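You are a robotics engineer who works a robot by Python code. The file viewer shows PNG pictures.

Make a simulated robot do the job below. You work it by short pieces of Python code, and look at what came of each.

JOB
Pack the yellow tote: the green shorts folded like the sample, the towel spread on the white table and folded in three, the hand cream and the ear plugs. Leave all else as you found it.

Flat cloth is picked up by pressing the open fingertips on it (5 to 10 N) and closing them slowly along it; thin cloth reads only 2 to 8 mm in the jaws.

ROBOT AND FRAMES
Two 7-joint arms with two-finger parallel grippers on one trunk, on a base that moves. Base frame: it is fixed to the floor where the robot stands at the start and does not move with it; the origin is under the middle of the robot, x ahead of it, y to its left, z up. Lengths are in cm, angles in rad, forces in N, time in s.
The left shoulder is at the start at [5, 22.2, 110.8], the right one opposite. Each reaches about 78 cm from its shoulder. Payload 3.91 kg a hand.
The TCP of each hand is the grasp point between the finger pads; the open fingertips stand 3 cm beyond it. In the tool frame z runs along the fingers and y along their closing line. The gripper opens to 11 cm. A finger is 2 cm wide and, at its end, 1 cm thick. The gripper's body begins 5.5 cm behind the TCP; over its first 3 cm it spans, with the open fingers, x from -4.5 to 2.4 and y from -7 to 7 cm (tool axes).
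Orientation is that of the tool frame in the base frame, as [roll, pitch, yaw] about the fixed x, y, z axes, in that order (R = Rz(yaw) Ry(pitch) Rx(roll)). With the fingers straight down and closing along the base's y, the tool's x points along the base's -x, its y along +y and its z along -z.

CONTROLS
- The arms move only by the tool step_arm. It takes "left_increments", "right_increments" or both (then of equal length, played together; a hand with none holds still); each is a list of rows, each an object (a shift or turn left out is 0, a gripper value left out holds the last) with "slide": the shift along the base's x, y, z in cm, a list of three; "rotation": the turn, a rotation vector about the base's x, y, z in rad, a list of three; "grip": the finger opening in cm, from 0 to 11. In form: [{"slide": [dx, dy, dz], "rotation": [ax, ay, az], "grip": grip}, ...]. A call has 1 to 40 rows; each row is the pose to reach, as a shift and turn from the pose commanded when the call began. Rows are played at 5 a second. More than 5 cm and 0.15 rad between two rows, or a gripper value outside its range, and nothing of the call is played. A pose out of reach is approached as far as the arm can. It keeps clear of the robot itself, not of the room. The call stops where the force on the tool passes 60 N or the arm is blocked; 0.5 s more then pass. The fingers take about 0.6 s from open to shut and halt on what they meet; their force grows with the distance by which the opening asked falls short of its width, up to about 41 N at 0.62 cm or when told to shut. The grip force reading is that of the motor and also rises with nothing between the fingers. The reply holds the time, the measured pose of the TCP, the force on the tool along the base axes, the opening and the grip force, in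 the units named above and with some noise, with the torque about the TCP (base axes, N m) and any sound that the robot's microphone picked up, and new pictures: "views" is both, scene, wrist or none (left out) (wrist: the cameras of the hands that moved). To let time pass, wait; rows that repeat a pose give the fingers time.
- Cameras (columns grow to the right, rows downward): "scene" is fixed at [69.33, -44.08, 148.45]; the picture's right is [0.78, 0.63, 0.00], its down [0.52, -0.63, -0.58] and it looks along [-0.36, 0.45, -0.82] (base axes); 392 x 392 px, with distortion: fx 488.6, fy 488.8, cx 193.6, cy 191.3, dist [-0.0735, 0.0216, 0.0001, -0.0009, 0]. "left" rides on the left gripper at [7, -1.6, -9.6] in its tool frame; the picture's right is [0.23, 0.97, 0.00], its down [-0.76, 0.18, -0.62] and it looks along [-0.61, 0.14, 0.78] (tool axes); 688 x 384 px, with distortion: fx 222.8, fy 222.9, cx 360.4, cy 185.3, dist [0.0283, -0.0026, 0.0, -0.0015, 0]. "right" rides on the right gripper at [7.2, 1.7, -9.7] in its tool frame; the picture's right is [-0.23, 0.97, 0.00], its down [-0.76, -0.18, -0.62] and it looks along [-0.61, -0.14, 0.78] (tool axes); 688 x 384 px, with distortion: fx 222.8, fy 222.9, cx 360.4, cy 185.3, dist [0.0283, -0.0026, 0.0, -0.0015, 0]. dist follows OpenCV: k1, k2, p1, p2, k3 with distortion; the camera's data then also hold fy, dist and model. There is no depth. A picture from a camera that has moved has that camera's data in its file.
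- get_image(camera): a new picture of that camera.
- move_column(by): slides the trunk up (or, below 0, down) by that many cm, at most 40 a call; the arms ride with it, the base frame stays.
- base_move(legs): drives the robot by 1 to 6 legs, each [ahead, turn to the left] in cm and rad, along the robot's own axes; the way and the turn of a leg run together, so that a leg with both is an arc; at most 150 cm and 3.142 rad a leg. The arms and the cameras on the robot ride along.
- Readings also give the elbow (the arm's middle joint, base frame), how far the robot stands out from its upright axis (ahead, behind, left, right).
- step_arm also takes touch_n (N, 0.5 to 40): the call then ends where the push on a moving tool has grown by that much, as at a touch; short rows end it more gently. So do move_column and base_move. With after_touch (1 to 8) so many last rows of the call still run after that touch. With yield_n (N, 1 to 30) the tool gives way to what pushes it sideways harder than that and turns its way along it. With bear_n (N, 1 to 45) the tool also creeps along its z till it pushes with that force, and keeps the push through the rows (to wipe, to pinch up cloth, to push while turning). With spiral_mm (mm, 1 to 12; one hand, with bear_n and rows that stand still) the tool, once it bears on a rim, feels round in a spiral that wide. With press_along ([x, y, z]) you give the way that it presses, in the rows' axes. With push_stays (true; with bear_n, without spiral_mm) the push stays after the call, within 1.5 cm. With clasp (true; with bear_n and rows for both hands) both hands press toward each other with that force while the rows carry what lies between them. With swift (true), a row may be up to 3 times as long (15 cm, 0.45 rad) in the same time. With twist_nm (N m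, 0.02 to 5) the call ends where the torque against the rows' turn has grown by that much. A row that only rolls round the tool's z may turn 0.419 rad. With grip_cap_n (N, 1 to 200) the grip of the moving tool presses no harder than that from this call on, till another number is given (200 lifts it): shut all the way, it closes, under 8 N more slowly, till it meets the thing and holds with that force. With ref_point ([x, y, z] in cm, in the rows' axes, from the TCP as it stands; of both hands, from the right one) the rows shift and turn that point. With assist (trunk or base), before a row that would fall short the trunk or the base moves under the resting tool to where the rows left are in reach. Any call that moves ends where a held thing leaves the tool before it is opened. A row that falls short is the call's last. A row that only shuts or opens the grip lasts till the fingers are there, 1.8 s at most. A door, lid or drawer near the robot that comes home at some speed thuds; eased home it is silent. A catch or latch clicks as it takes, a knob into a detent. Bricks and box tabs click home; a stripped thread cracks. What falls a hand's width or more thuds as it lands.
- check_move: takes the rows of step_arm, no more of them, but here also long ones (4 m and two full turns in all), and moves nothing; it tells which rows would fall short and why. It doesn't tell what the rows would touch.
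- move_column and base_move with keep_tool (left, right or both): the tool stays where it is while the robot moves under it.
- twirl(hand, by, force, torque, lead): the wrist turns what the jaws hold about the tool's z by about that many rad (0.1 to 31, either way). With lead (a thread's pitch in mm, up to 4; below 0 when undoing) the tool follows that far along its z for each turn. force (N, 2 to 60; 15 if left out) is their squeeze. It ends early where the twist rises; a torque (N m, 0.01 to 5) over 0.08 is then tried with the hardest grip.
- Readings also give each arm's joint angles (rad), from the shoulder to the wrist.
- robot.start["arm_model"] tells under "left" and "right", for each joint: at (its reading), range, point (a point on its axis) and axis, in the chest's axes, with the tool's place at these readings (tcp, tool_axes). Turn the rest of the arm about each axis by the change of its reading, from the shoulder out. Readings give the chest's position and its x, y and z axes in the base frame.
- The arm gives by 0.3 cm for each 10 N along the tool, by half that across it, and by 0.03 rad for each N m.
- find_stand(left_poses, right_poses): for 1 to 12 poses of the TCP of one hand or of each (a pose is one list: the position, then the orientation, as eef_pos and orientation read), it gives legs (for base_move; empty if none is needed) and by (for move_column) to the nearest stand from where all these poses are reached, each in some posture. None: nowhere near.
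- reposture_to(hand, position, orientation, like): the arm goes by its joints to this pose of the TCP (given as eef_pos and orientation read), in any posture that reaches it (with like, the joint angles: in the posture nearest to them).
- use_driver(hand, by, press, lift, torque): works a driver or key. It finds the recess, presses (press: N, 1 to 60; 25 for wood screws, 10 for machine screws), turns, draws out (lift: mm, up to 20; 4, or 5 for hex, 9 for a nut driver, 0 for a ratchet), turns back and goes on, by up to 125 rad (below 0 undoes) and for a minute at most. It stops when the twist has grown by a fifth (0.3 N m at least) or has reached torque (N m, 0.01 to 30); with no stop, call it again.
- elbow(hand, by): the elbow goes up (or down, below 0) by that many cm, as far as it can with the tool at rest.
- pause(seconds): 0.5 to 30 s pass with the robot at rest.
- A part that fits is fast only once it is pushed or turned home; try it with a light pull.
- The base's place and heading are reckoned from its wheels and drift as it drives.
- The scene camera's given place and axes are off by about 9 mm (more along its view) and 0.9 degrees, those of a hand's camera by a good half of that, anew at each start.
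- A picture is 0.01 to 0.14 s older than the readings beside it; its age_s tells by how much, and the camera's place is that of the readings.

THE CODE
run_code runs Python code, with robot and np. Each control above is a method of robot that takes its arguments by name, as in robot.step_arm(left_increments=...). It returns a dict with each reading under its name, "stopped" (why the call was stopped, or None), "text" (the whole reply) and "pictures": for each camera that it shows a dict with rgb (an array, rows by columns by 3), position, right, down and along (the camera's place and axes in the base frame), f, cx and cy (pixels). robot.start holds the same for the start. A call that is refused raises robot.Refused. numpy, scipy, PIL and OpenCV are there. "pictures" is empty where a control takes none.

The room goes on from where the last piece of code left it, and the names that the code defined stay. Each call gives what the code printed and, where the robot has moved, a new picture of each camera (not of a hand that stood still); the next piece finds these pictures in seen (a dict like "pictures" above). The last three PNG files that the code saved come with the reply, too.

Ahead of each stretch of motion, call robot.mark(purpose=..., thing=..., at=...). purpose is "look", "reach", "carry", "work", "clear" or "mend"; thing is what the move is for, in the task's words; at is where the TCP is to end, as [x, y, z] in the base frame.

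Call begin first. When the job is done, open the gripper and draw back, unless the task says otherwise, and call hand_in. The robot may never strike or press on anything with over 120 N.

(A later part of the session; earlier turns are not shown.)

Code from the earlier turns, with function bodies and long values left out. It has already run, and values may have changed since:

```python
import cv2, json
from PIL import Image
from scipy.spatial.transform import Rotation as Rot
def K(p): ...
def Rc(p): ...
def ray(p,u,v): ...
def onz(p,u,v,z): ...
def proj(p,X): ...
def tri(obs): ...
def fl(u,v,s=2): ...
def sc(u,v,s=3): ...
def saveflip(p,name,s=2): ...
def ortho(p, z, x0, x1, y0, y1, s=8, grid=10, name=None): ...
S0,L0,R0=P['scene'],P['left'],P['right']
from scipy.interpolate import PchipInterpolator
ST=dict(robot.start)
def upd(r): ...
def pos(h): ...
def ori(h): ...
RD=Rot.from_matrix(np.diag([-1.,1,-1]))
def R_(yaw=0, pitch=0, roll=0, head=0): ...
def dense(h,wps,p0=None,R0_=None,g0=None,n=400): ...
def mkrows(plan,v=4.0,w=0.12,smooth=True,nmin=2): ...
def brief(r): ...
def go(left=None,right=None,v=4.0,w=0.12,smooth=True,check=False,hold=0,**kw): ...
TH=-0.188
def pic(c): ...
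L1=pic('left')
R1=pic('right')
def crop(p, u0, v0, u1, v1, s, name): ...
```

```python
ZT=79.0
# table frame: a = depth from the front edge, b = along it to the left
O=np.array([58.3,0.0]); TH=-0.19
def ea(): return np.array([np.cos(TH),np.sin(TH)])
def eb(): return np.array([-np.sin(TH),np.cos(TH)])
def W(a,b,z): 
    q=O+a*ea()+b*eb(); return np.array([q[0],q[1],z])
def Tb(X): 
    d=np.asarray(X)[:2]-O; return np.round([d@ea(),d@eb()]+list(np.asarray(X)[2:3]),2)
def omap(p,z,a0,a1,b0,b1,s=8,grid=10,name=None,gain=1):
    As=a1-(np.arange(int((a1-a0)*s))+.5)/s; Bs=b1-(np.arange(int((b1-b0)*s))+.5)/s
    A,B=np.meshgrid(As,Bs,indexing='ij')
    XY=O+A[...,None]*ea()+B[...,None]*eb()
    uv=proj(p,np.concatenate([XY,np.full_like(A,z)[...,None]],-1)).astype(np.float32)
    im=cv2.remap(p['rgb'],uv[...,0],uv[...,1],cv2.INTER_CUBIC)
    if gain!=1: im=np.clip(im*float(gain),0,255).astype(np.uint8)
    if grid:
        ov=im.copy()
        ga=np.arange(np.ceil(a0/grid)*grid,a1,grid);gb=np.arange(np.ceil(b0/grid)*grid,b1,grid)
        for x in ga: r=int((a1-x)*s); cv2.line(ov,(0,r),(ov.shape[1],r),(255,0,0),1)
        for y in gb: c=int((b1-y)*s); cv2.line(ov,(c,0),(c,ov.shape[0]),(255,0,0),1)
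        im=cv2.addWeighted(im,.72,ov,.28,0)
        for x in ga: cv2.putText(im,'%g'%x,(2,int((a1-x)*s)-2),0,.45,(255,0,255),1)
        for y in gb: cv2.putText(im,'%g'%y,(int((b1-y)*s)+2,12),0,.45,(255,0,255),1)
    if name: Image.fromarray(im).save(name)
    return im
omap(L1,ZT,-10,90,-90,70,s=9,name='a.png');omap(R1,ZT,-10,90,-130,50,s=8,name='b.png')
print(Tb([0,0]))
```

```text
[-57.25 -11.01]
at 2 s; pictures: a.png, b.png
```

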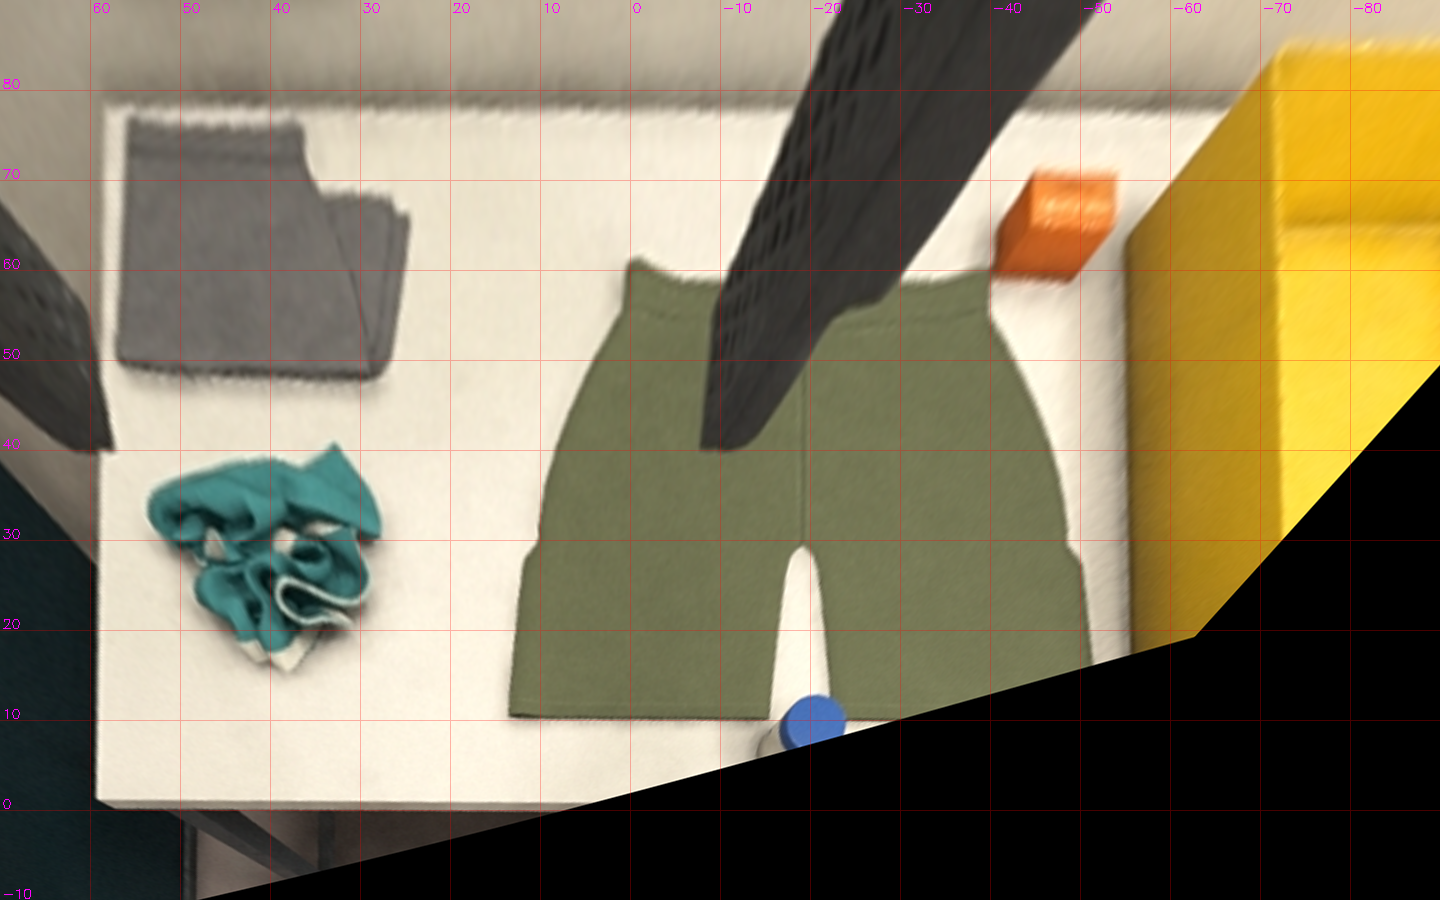

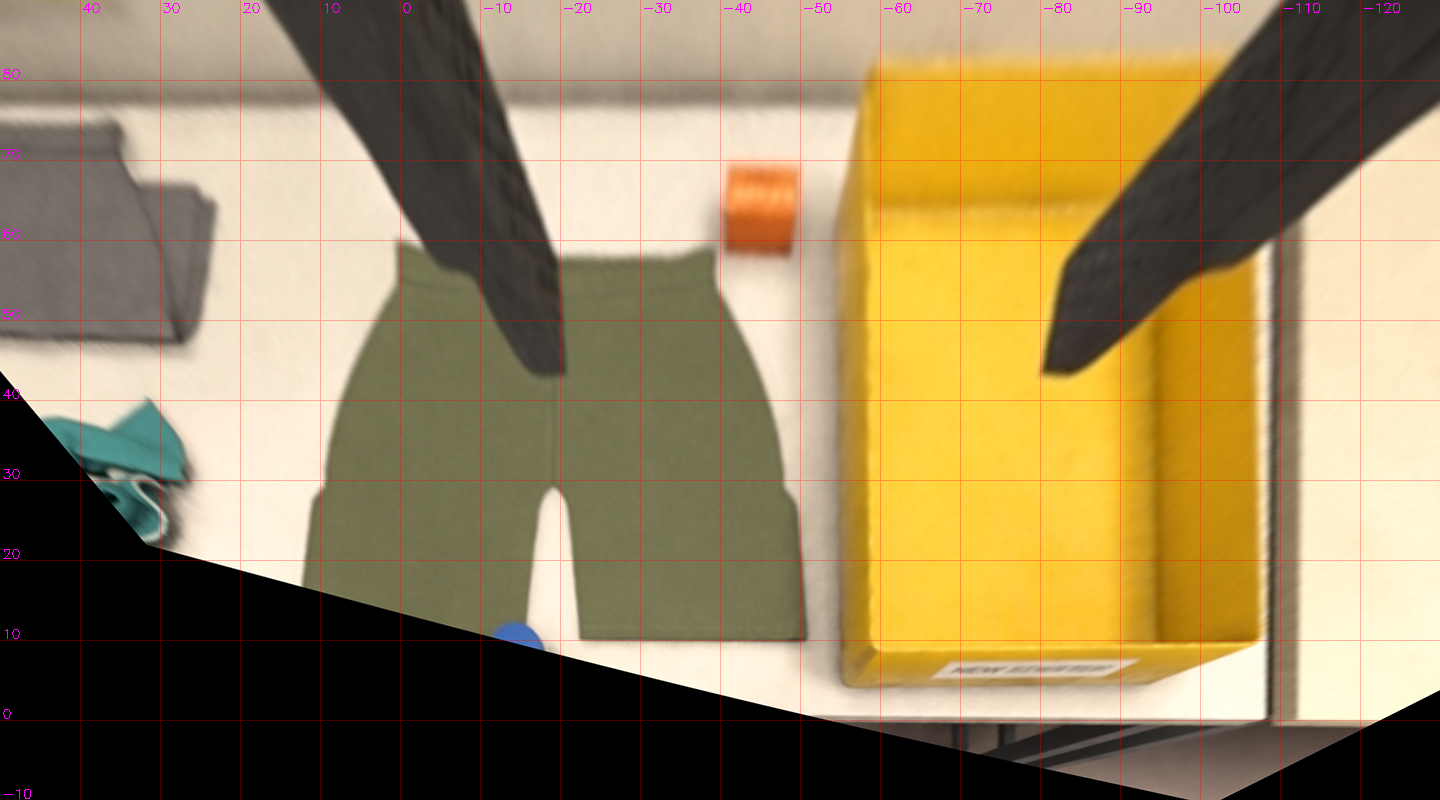

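```python
S1=pic('scene')
Image.fromarray(S1['rgb'][:310,:230]).resize((920,1240),Image.LANCZOS).save('s.png')
def ony(p,u,v,y):
    d=ray(p,u,v); o=np.array(p['position']); return o+d*(y-o[1])/d[1]
for uv in [(65,72),(70,90),(60,110)]: print(uv,ony(S1,*uv,0))
from scipy.optimize import least_squares
def sym(l,r):
    f=lambda x: np.r_[proj(S1,[x[0],x[1],x[2]])-l,proj(S1,[x[0],-x[1],x[2]])-r]
    s=least_squares(f,[10,10,50]); return s.x,s.fun
print('knee',sym((168,185),(107,238)))
print('wheel',sym((146,197),(66,272)))
def pose(a,b,z,R): return list(map(float,W(a,b,z)))+list(map(float,R.as_euler('xyz')))
for pt in (0,.3,.6):
    print(pt,robot.find_stand(left_poses=[pose(56,-3,82,R_(0,pt,0,TH))])['text'])
    print(pt,robot.find_stand(left_poses=[pose(12,10,82,R_(0,0,0,TH)),pose(12,-48,82,R_(0,0,0,TH))],right_poses=[pose(56,-3,82,R_(0,pt,0,TH)),pose(56,-36,82,R_(0,pt,0,TH))])['text'])
print(ST['stands out'])
```

```text
(65, 72) [-1.23903546  0.         80.09285634]
(70, 90) [-1.19224925e+00 -7.10542736e-15  7.50411474e+01]
(60, 110) [-7.83771229  0.         64.70500593]
knee (array([15.14858944, 11.01659419, 42.98827349]), array([-1.37822625, -1.44303345,  1.27869455,  1.33614231]))
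wheel (array([-2.02940097, 18.036886  , 13.12244731]), array([-0.22625796, -0.23898318,  0.20560396,  0.21646774]))
0 legs: [[0.0, -0.166], [45.62, 0.0], [0.0, -0.881]]
by: -20.0
0 legs: None
by: None
0.3 legs: [[45.0, 0.0], [0.0, -1.047]]
by: -20.0
0.3 legs: None
by: None
0.6 legs: [[0.0, -0.166], [45.62, 0.0], [0.0, -0.358]]
by: -20.0
0.6 legs: None
by: None
[53.0, 29.0, 40.0, 48.0]
at 2 s; pictures: scene, s.png
```

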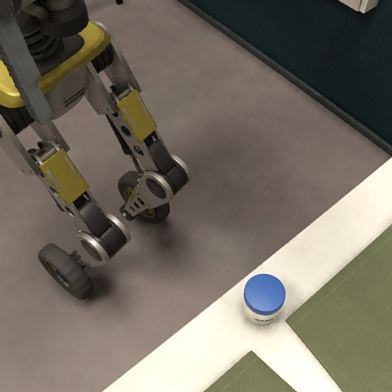

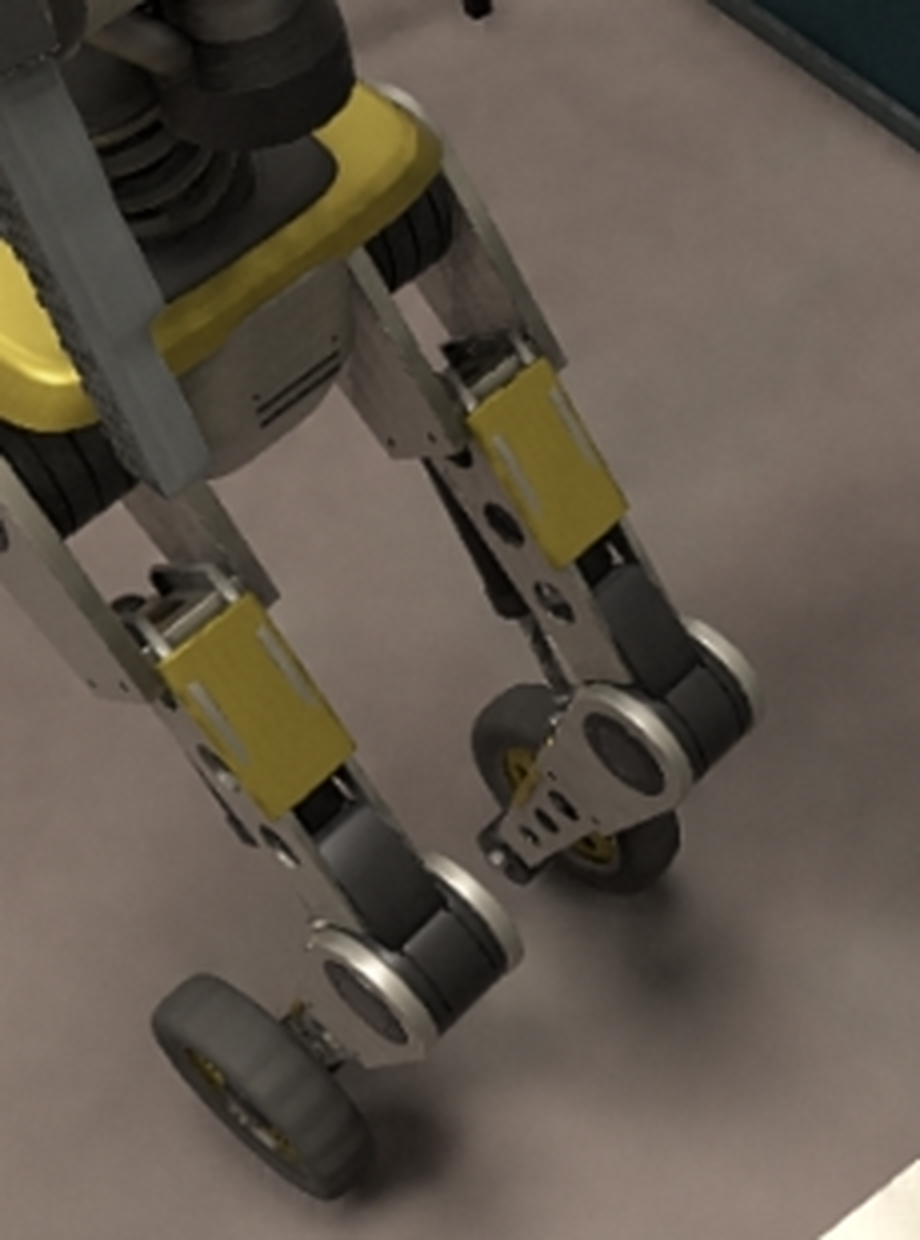

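```python
def base(): 
    x,y,h=ST['robot x, y, heading']; return np.r_[Tb([x,y]),h-TH]
def simlegs(legs,s=None):
    a,b,h=base() if s is None else s
    for d,t in legs:
        if abs(t)<1e-6: a+=d*np.cos(h);b+=d*np.sin(h)
        else:
            r=d/t; a+=r*(np.sin(h+t)-np.sin(h)); b-=r*(np.cos(h+t)-np.cos(h)); h+=t
    return np.round([a,b,h],3)
legs=[[8,-0.42],[26,0]]
print(base(),simlegs(legs),simlegs(legs+[[10,0]]))
robot.mark(purpose='reach',thing='green shorts',at=list(map(float,W(30,-5,128))))
r=upd(robot.base_move(legs=legs)); brief(r); print(base(),ST['stands out'],ST['chest position'])
S2=pic('scene');L2=pic('left');R2=pic('right')
Image.fromarray(S2['rgb']).resize((1176,1176),Image.LANCZOS).save('s.png')
saveflip(L2,'l.png');saveflip(R2,'r.png')
```

```text
[-57.13  -10.93    0.193] [-23.857 -16.916  -0.227] [-14.113 -19.167  -0.227]
t 5.8 stop=None
 left p[84.14, -16.5, 127.98] o[-3.142, 0.349, 2.529] F[-1.0, 0.8, 0.2] w11.0 gf0.1
 right p[56.54, -65.44, 127.95] o[-3.142, 0.349, 2.527] F[-0.5, -1.3, 0.6] w11.0 gf0.0
[-24.79  -17.18   -0.236] [53.0, 29.0, 40.0, 48.0] [31.18, -12.28, 110.8]
at 6 s; pictures: scene, right, left, s.png, l.png, r.png
```

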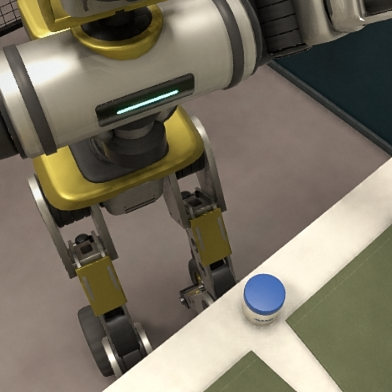

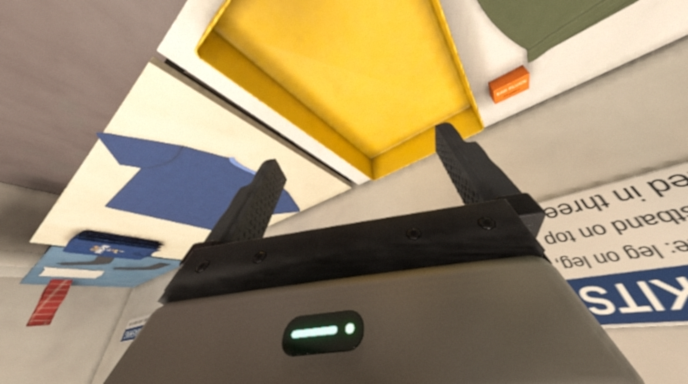

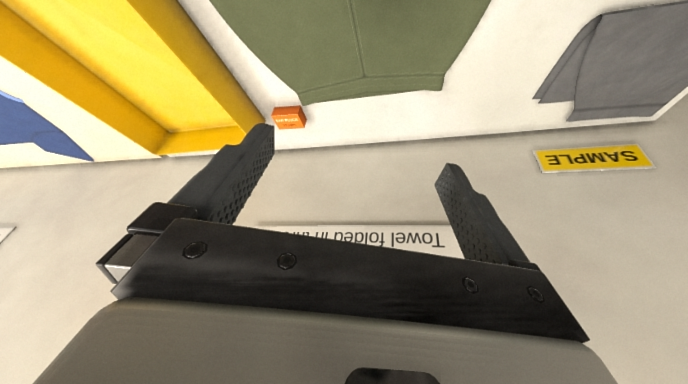

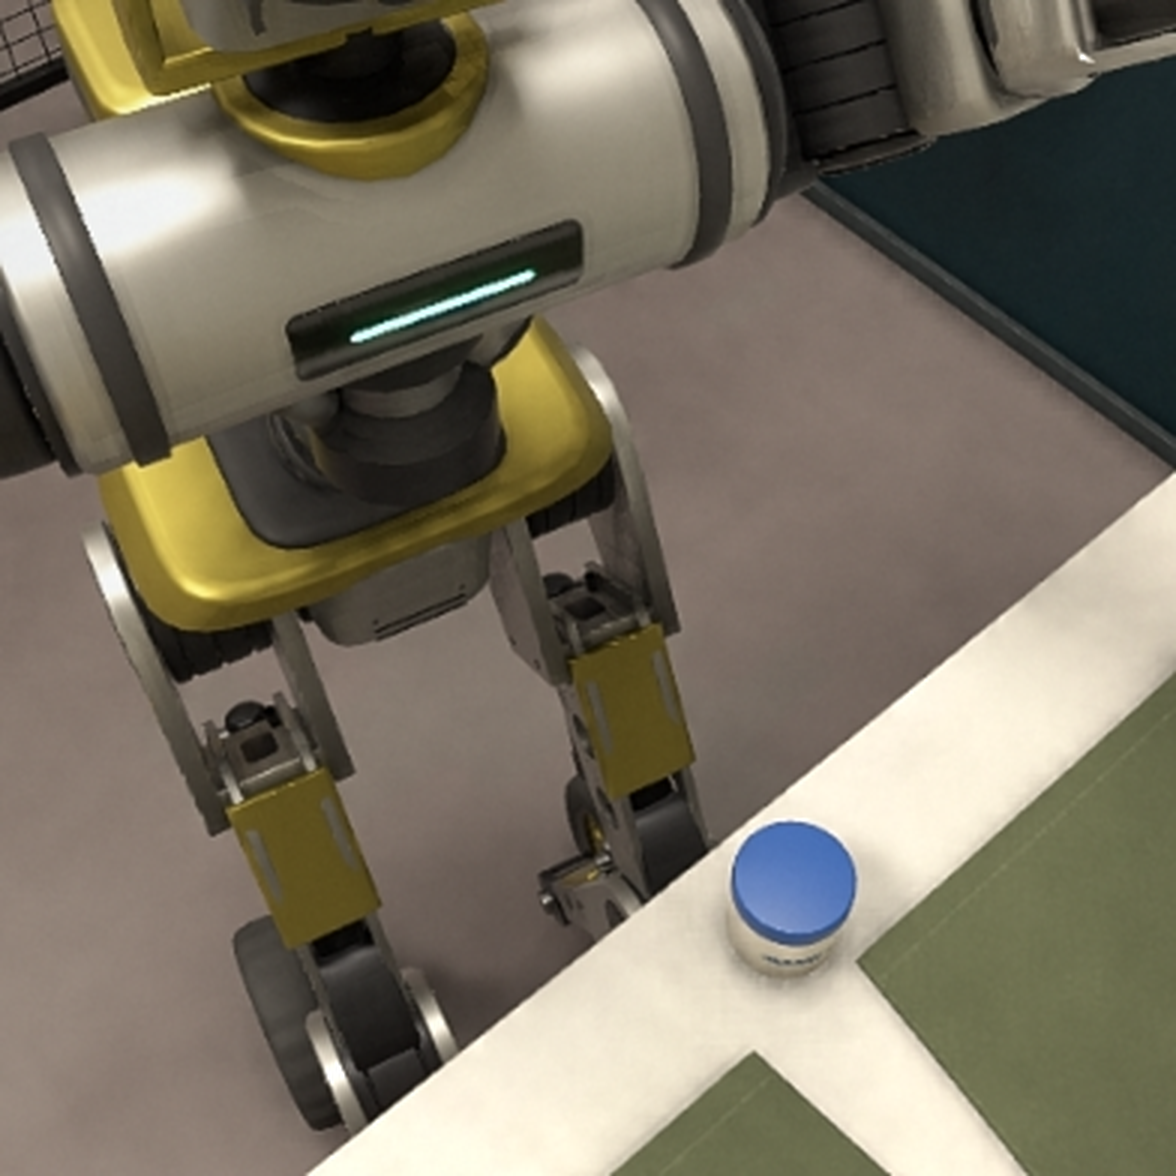

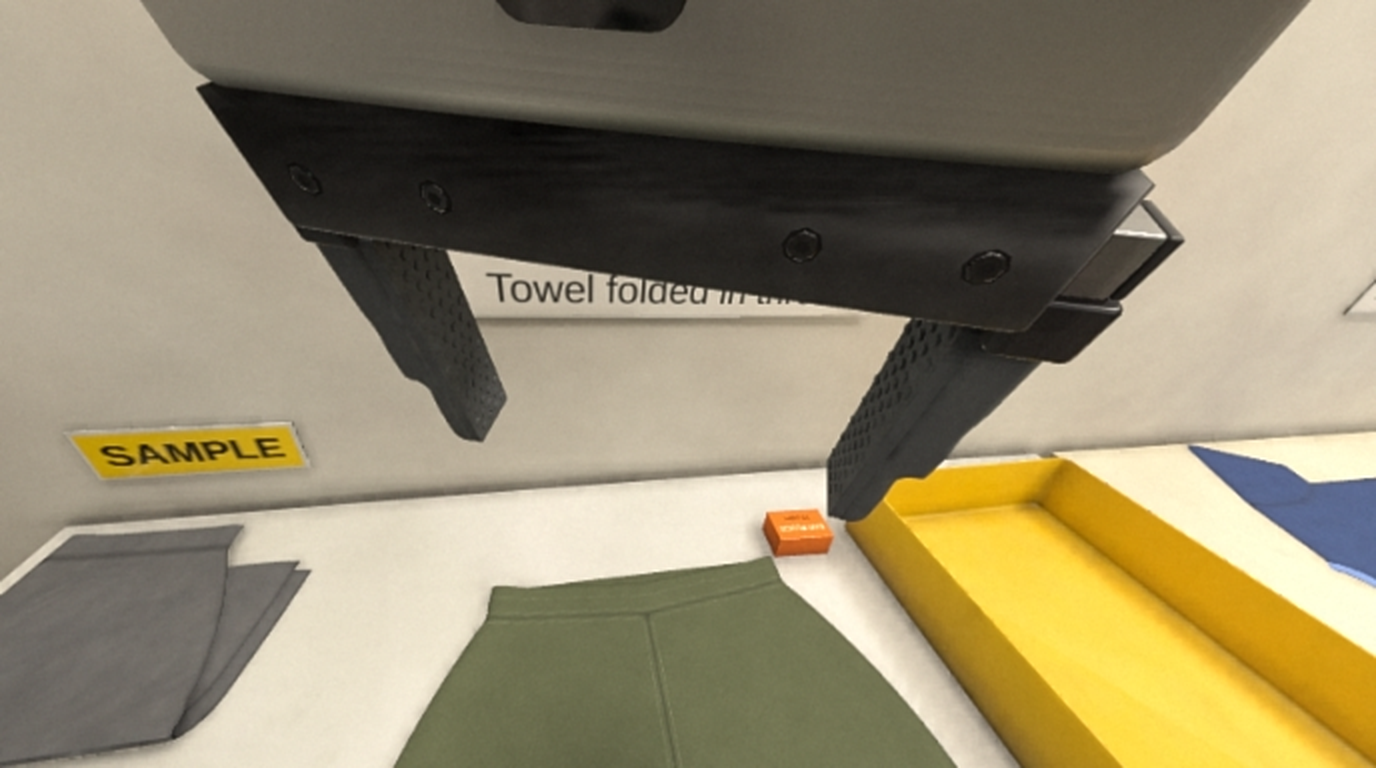

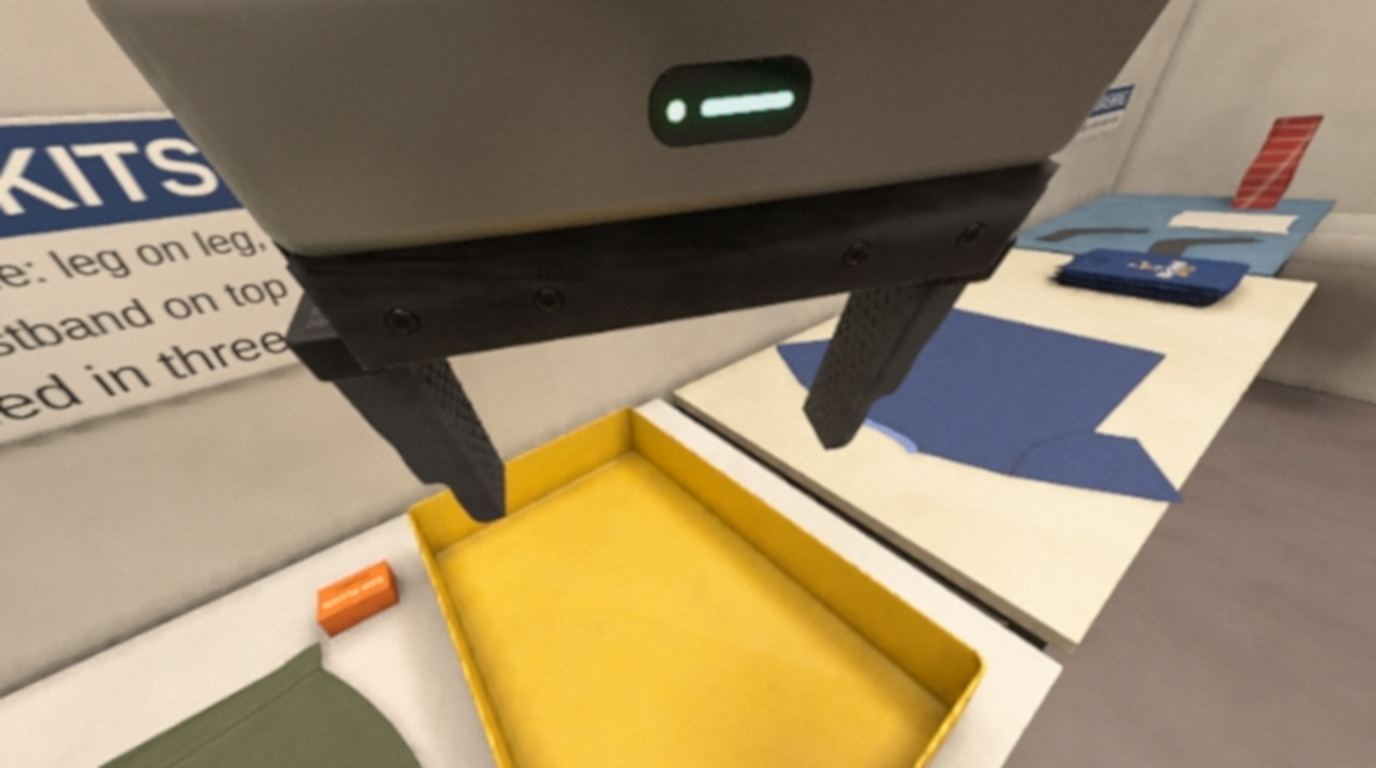

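```python
crop(L2,440,480,860,700,6,'a.png')
omap(L2,ZT+0.5,35,85,-60,65,s=11,name='b.png',grid=5)
def onrobot(p,u,v):
    x,y,h=ST['robot x, y, heading'];n=np.array([-np.sin(h),np.cos(h),0]);o=np.array(p['position']);d=ray(p,u,v)
    X=o+d*((np.array([x,y,0])-o)@n)/(d@n); return np.round([(X[0]-x)*np.cos(h)+(X[1]-y)*np.sin(h),X[2]],1)
for nm,uv in dict(led=(443,305),motorbot=(425,503),motortop=(420,455),pelvis=(420,545),belly=(425,630)).items(): print(nm,onrobot(S2,*sc(*uv)))
for nm,o in {
 'sWaistR':[(L2,*fl(243,526)),(R1,*fl(242,467)),(L1,*fl(636,373))],
 'sHem1':[(L2,*fl(298,561)),(R1,*fl(277,482)),(L1,*fl(668,397))],
 'sHem2':[(L2,*fl(310,570)),(R1,*fl(284,486)),(L1,*fl(674,402))],
 'sFoldR':[(L2,*fl(175,739)),(R1,*fl(198,566)),(L1,*fl(639,444))],
 'waistL':[(L2,*fl(493,587)),(L1,*fl(780,437)),(R1,*fl(400,479))],
 'waistR':[(L2,*fl(771,558)),(R2,*fl(319,644)),(L1,*fl(993,481)),(R1,*fl(604,443))],
}.items():
    X,e=tri(o); print(nm,Tb(X),e)
```

```text
led [ 10.3 109.5]
motorbot [ 4.4 90.7]
motortop [ 4.7 94.7]
pelvis [ 2.4 84.6]
belly [ 0.6 73.8]
sWaistR [75.89 36.29 78.72] [array([-1.1,  0.5]), array([1.1, 1.1]), array([ 0.1, -1.2])]
sHem1 [68.42 26.48 78.28] [array([-1.6,  0.1]), array([1., 1.]), array([ 0.3, -0.8])]
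sHem2 [66.94 24.66 78.03] [array([-1.1,  0.4]), array([0.9, 1. ]), array([ 0.2, -1. ])]
sFoldR [47.85 28.36 78.86] [array([-2.4,  1.6]), array([1.7, 0.8]), array([ 0.1, -1.2])]
waistL [59.42  0.37 79.39] [array([-0.1,  0.3]), array([-0. , -0.6]), array([0.2, 0.4])]
waistR [ 58.16 -39.81  79.43] [array([ 0.1, -0.3]), array([1.9, 0.4]), array([ 0.4, -1. ]), array([-0.9,  0.6])]
at 6 s; pictures: a.png, b.png
```

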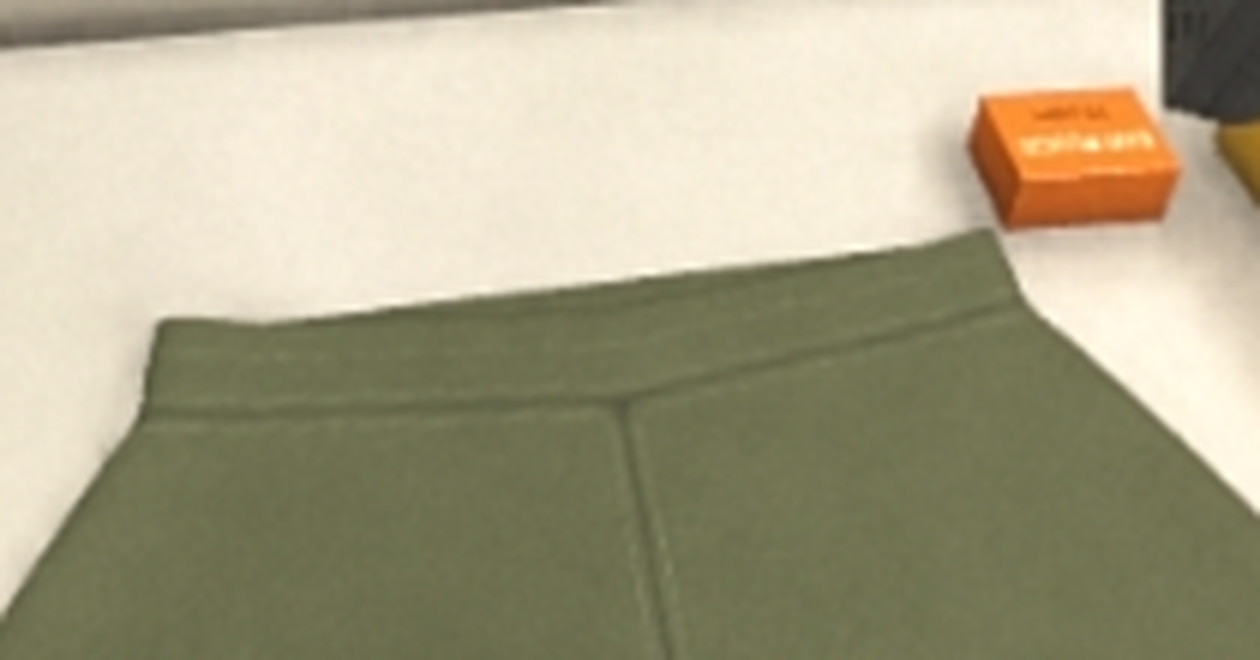

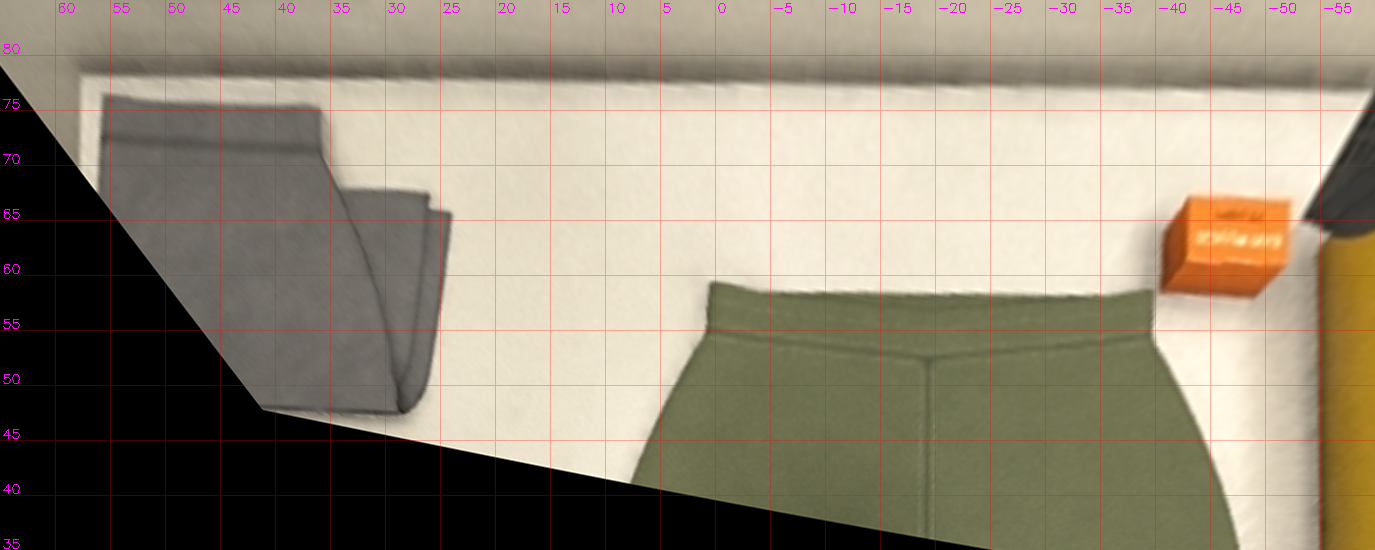

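```python
robot.mark(purpose='reach',thing='green shorts',at=list(map(float,W(42,-10,128))))
r=upd(robot.base_move(legs=[[12.5,0]])); brief(r); print(base(),ST['chest position'])
print(Tb(pos('left')),Tb(pos('right')))
L3=pic('left');R3=pic('right')
def RT(yaw=0,pitch=0,roll=0): return R_(yaw,pitch,roll,TH)
go(left=[(W(33,-14,116),RT(-0.1,0.95))],check=True)
print(ST['left_joint angles'],ST['right_joint angles'])
```

```text
t 11.6 stop=stopped in leg 1: the robot was blocked (the scanner: something stands in the base's way); the commanded pose is now the measured one
 left p[94.71, -21.24, 127.99] o[3.142, 0.349, 2.531] F[-0.3, 0.7, -0.5] w11.0 gf0.1
 right p[67.2, -70.25, 127.96] o[3.14, 0.349, 2.529] F[-0.6, 0.1, 0.8] w11.0 gf0.1
  | stops so far: 1
  | stopped in leg 1: the robot was blocked (the scanner: something stands in the base's way); the commanded pose is now the measured one
[-13.22  -19.73   -0.231] [41.74, -17.15, 110.8]
[ 39.77 -13.98 127.99] [ 22.01 -67.3  127.96]
7 rows; every row is in reach
[2.269, 0.473, -1.494, 1.084, -1.339, 1.887, -2.646] [-0.297, 2.423, 0.674, 1.196, -0.972, 1.677, -2.772]
at 12 s; pictures: scene, right, left
```

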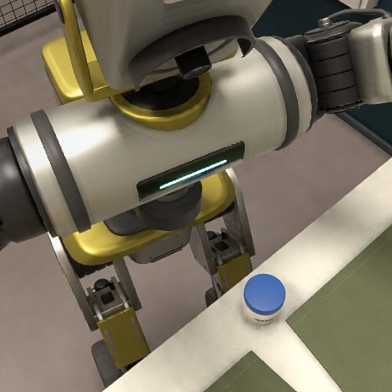

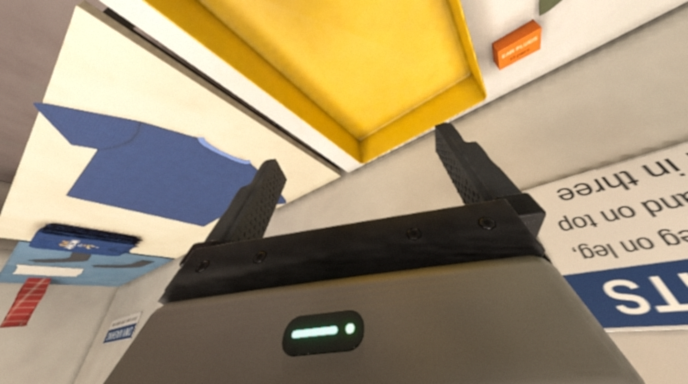

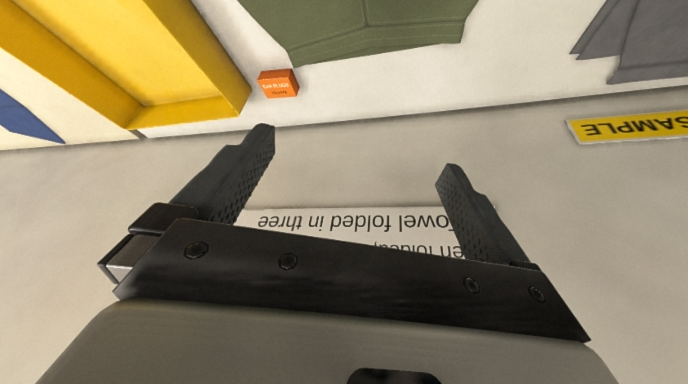

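```python
def TT(h): return Tb(pos(h))
lw=[(W(35,-16,117),RT(-0.1,1.0),9.0)]; rw=[(W(24,-45,115),RT(-1.6,0.1),11)]
c=go(left=lw,right=rw,check=True)
if 'every row' in c['text']:
    robot.mark(purpose='look',thing='the sign on how to fold the shorts and towel',at=list(map(float,W(35,-16,117))))
    go(left=lw,right=rw)
    L4=pic('left');R4=pic('right');saveflip(L4,'l.png');saveflip(R4,'r.png')
```

```text
12 rows; every row is in reach
t 14.6 stop=None
 left p[89.65, -22.35, 117.02] o[2.99, 0.993, 2.766] F[-0.1, 0.6, 2.2] w9.01 gf0.1
 right p[73.34, -48.72, 114.98] o[3.039, -0.002, 1.354] F[-2.8, -2.9, 0.5] w11.0 gf0.1
  | left joints allow a turn about the tool's z of: [1.396, -4.712]
  | right joints allow a turn about the tool's z of: [3.84, -2.269]
  | stops so far: 1
at 15 s; pictures: scene, right, left, l.png, r.png
```

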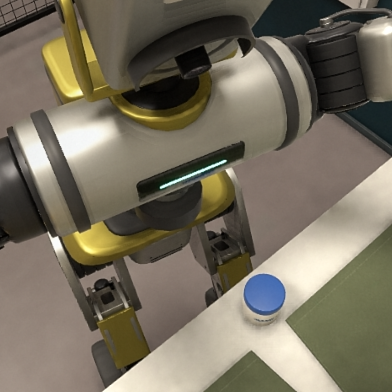

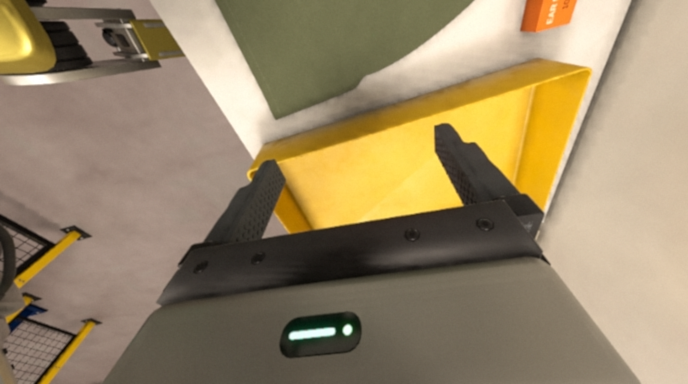

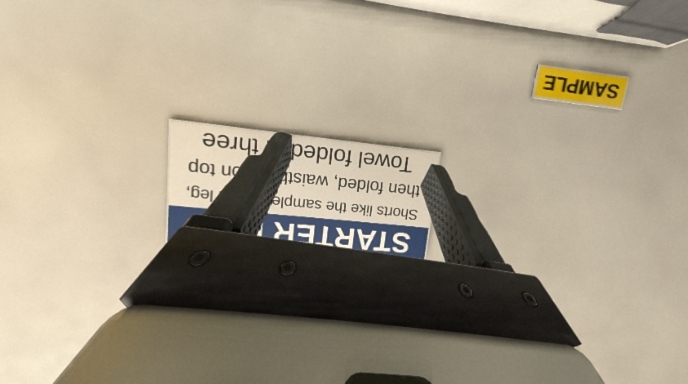

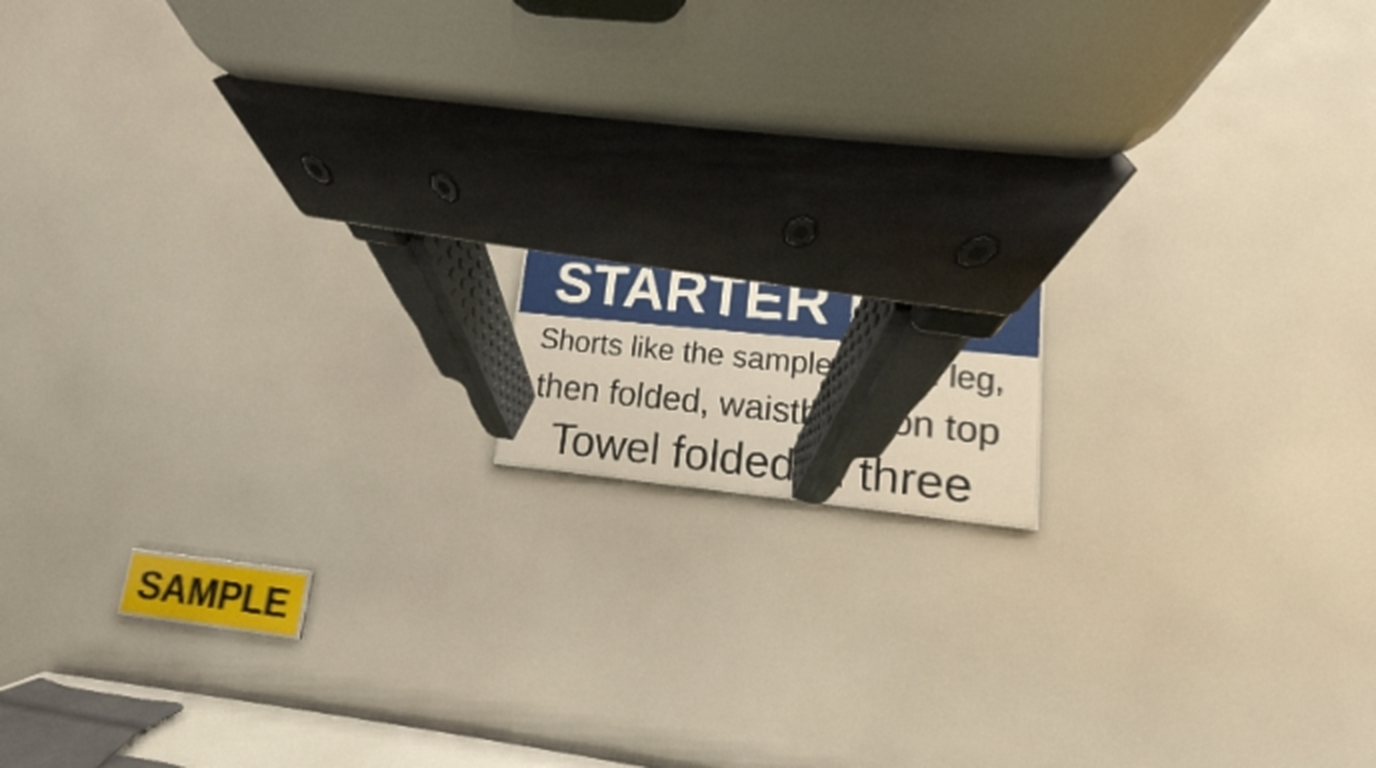

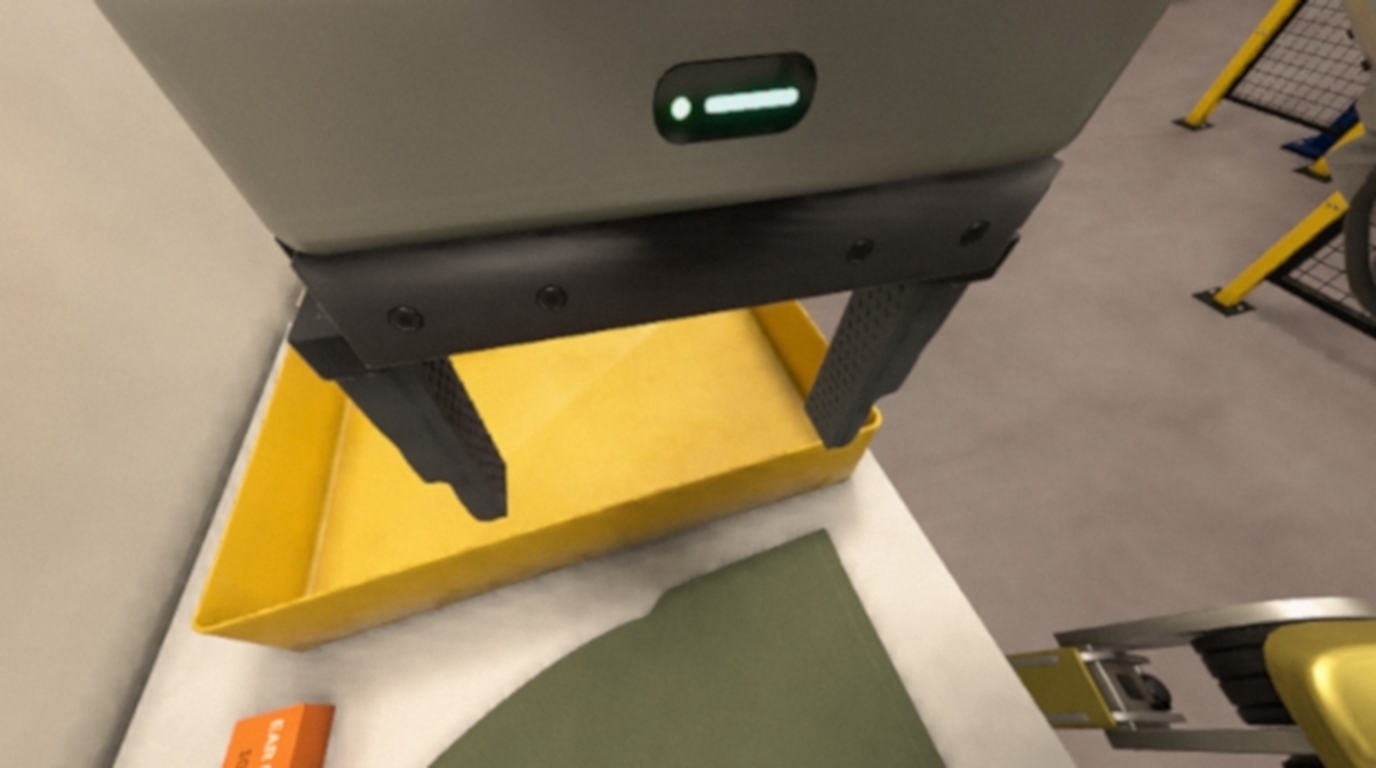

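```python
def tipw(a,b,z,R,g=None): return (W(a,b,z)-3*R.apply([0,0,1]),R,g)
def tip(h): return Tb(pos(h)+3*ori(h).apply([0,0,1]))
RL=RT(0,0.35); RR=RT(-np.pi+1e-3,0)
lw=[tipw(49,-18,100,RT(0,0.6),8.0),tipw(54,-19.3,87,RL,8.0)]; rw=[tipw(21,-29,101,RT(-2.5,0),11),tipw(17,-19,88,RR,11)]
c=go(left=lw,right=rw,check=True)
if 'every row' in c['text']:
    robot.mark(purpose='reach',thing='green shorts',at=list(map(float,lw[-1][0])))
    go(left=lw,right=rw)
    L5=pic('left');R5=pic('right');saveflip(L5,'l.png');saveflip(R5,'r.png')
    a=omap(L5,ZT+.4,40,66,-40,0,s=20,grid=2);b=omap(R5,ZT+.4,0,26,-40,0,s=20,grid=2)
    Image.fromarray(np.vstack([a,b])).save('a.png')
```

```text
14 rows; right hand would fall short: row 3, 4, 5, 6, 7, 8, 9, 10, 11, 12, 13, 14 (row 3: joint 2 at its end (1 is at the shoulder); short by 0.3 cm and 0.0 rad; another posture of the arm reaches the last pose; with assist the robot looks for a place from which the rows are in reach)
at 15 s; pictures: scene
```

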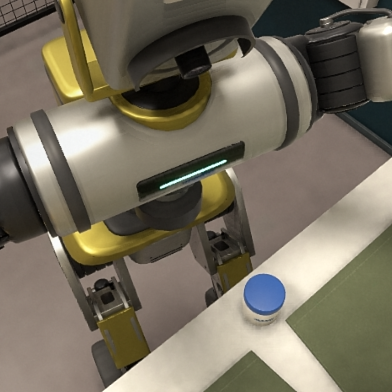

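```python
AM=robot.start['arm_model']
def fk(h,q,full=False):
    m=AM[h];R=np.eye(3);t=np.zeros(3);pts=[]
    for i in range(7):
        ax=np.array(m['axis'][i]);ax=ax/np.linalg.norm(ax);p=np.array(m['point'][i])
        pts.append(R@p+t)
        Ri=Rot.from_rotvec(ax*(q[i]-m['at'][i])).as_matrix()
        t=R@(p-Ri@p)+t; R=R@Ri
    P_=R@np.array(m['tcp'])+t; Rt=R@np.array(m['tool_axes']).T
    return (P_,Rt,np.array(pts)) if full else (P_,Rt)
def chest(st=None):
    if st is None: return np.array(ST['chest position'],float),np.array(ST['chest axes'],float).T
    a,b,h,z=st; return W(a,b,z),Rot.from_euler('z',h+TH).as_matrix()
def ik(h,p,R,q0,st=None,wq=0.02,margin=.05):
    c,C=chest(st);pl=C.T@(p-c);Rl=C.T@R.as_matrix();rg=np.array(AM[h]['range'])
    lo,hi=rg[:,0]+margin,rg[:,1]-margin; q0=np.clip(q0,lo+1e-6,hi-1e-6)
    def f(q):
        P_,Rt=fk(h,q); return np.r_[P_-pl,20*Rot.from_matrix(Rt@Rl.T).as_rotvec(),wq*(q-q0)]
    s=least_squares(f,q0,bounds=(lo,hi)); e=np.linalg.norm(s.fun[:6])
    return s.x,e
def elb(h,q,st=None):
    c,C=chest(st); return Tb(c+C@fk(h,q,True)[2][3])
for h in('left','right'):
    c,C=chest();print(h,ST[h+'_joint angles'],c+C@fk(h,ST[h+'_joint angles'])[0],pos(h))
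rng=np.random.default_rng(0)
def iks(h,p,R,n=25,st=None):
    rg=np.array(AM[h]['range']);out=[]
    for i in range(n):
        q,e=ik(h,p,R,rng.uniform(rg[:,0],rg[:,1]),st)
        if e<.1: out.append(q)
    return sorted(out,key=lambda q:q[0])
for q in iks('right',rw[-1][0],RR,40): print(np.round(q,2),elb('right',q))
```

```text
left [2.238, 0.682, -1.667, 2.122, -1.962, 1.642, -1.641] [ 89.62081379 -22.38707094 117.08100755] [ 89.65 -22.35 117.02]
right [-0.651, 2.525, 1.11, 1.674, -0.913, 1.566, -0.871] [ 73.30847178 -48.76132315 114.99693935] [ 73.34 -48.72 114.98]
[ 1.17 -0.05 -1.28  1.85 -1.9   1.96  1.54] [ 14.25 -45.84  99.75]
[ 1.17 -0.05 -1.28  1.85  1.24 -1.96 -1.6 ] [ 14.25 -45.84  99.75]
[ 1.17 -0.05 -1.28  1.85  1.24 -1.96 -1.6 ] [ 14.25 -45.84  99.75]
[ 1.56  0.01 -1.59  1.85 -1.59  1.56  1.61] [ 16.11 -47.85 110.41]
[ 2.2  -0.17 -2.08  1.85 -1.    0.9   1.41] [ 11.71 -41.66 127.08]
[ 2.47 -0.35 -2.26  1.85 -0.52  0.67  1.08] [  7.01 -35.52 131.46]
[ 2.47 -0.35 -2.26  1.85 -0.52  0.67  1.08] [  7.01 -35.52 131.46]
at 15 s; pictures: none, as the robot has not moved
```

```python
pt=tipw(19,-21,97,RR)[0]
qn,e=ik('right',pt,RR,np.array([1.8,0.05,-1.8,1.85,-1.35,1.3,1.55]));print(np.round(qn,2),e)
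q0=np.array(ST['right_joint angles']);c,C=chest()
for f in np.linspace(0,1,11):
    q=q0+(qn-q0)*f;P_,Rt=fk('right',q);print(round(f,1),Tb(c+C@P_),np.round(C@Rt[:,2],2),elb('right',q))
```

```text
[ 1.95  0.07 -1.64  1.79 -1.21  1.46  1.45] 7.790888373468364e-06
0.0 [ 23.95 -45.05 115.  ] [ 0.1  -0.02 -0.99] [ -1.28 -61.76 130.42]
0.1 [ 21.28 -56.53 117.55] [ 0.22 -0.03 -0.98] [ -9.43 -65.87 129.25]
0.2 [ 17.26 -64.79 116.46] [ 0.33  0.05 -0.94] [-15.83 -69.   124.73]
0.3 [ 15.04 -68.59 112.19] [ 0.43  0.19 -0.88] [-18.95 -71.13 117.99]
0.4 [ 16.22 -67.44 107.09] [ 0.5   0.37 -0.79] [-18.02 -72.19 110.84]
0.5 [ 20.03 -61.63 103.69] [ 0.48  0.55 -0.69] [-13.33 -72.03 105.19]
0.6 [ 23.99 -52.26 103.07] [ 0.37  0.69 -0.63] [ -6.09 -70.48 102.54]
0.7 [ 25.66 -41.2  104.22] [ 0.19  0.73 -0.66] [  1.89 -67.39 103.58]
0.8 [ 24.26 -30.84 104.91] [ 0.03  0.63 -0.77] [  8.72 -62.7  107.98]
0.9 [ 21.16 -23.57 103.4 ] [-0.05  0.38 -0.92] [ 12.91 -56.54 114.55]
1.0 [ 19. -21. 100.] [ 0.  0. -1.] [ 13.75 -49.27 121.62]
at 15 s; pictures: none, as the robot has not moved
```

```python
robot.mark(purpose='reach',thing='green shorts',at=list(map(float,lw[-1][0])))
go(left=lw)
robot.mark(purpose='reach',thing='green shorts',at=list(map(float,pt)))
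r=upd(robot.reposture_to(hand='right',position=list(map(float,pt)),orientation=list(map(float,RR.as_euler('xyz'))),like=list(map(float,qn))));brief(r)
print(ST['right_joint angles'],ST['left_joint angles'])
L5=pic('left');R5=pic('right');saveflip(L5,'l.png');saveflip(R5,'r.png')
a=omap(L5,ZT+.4,40,66,-40,0,s=20,grid=2);b=omap(R5,ZT+.4,0,30,-40,0,s=20,grid=2)
Image.fromarray(np.vstack([a,b])).save('a.png')
```

```text
t 17.2 stop=None
 left p[106.7, -28.89, 89.77] o[3.138, 0.351, 2.951] F[-1.0, 0.2, 0.7] w8.01 gf0.1
 right p[73.33, -48.72, 114.99] o[3.038, -0.002, 1.356] F[-2.2, -2.6, 0.0] w11.0 gf0.1
  | left joints allow a turn about the tool's z of: [0.698, -5.236]
  | stops so far: 1
Traceback (most recent call last):
  File "code16", line 5, in <module>
    r=upd(robot.reposture_to(hand='right',position=list(map(float,pt)),orientation=list(map(float,RR.as_euler('xyz'))),like=list(map(float,qn))));brief(r)
          ~~~~~~~~~~~~~~~~~~^^^^^^^^^^^^^^^^^^^^^^^^^^^^^^^^^^^^^^^^^^^^^^^^^^^^^^^^^^^^^^^^^^^^^^^^^^^^^^^^^^^^^^^^^^^^^^^^^^^^^^^^^^^^^^^^^^^^
Refused: it found no way there; nothing moved
at 17 s; pictures: scene, left
```

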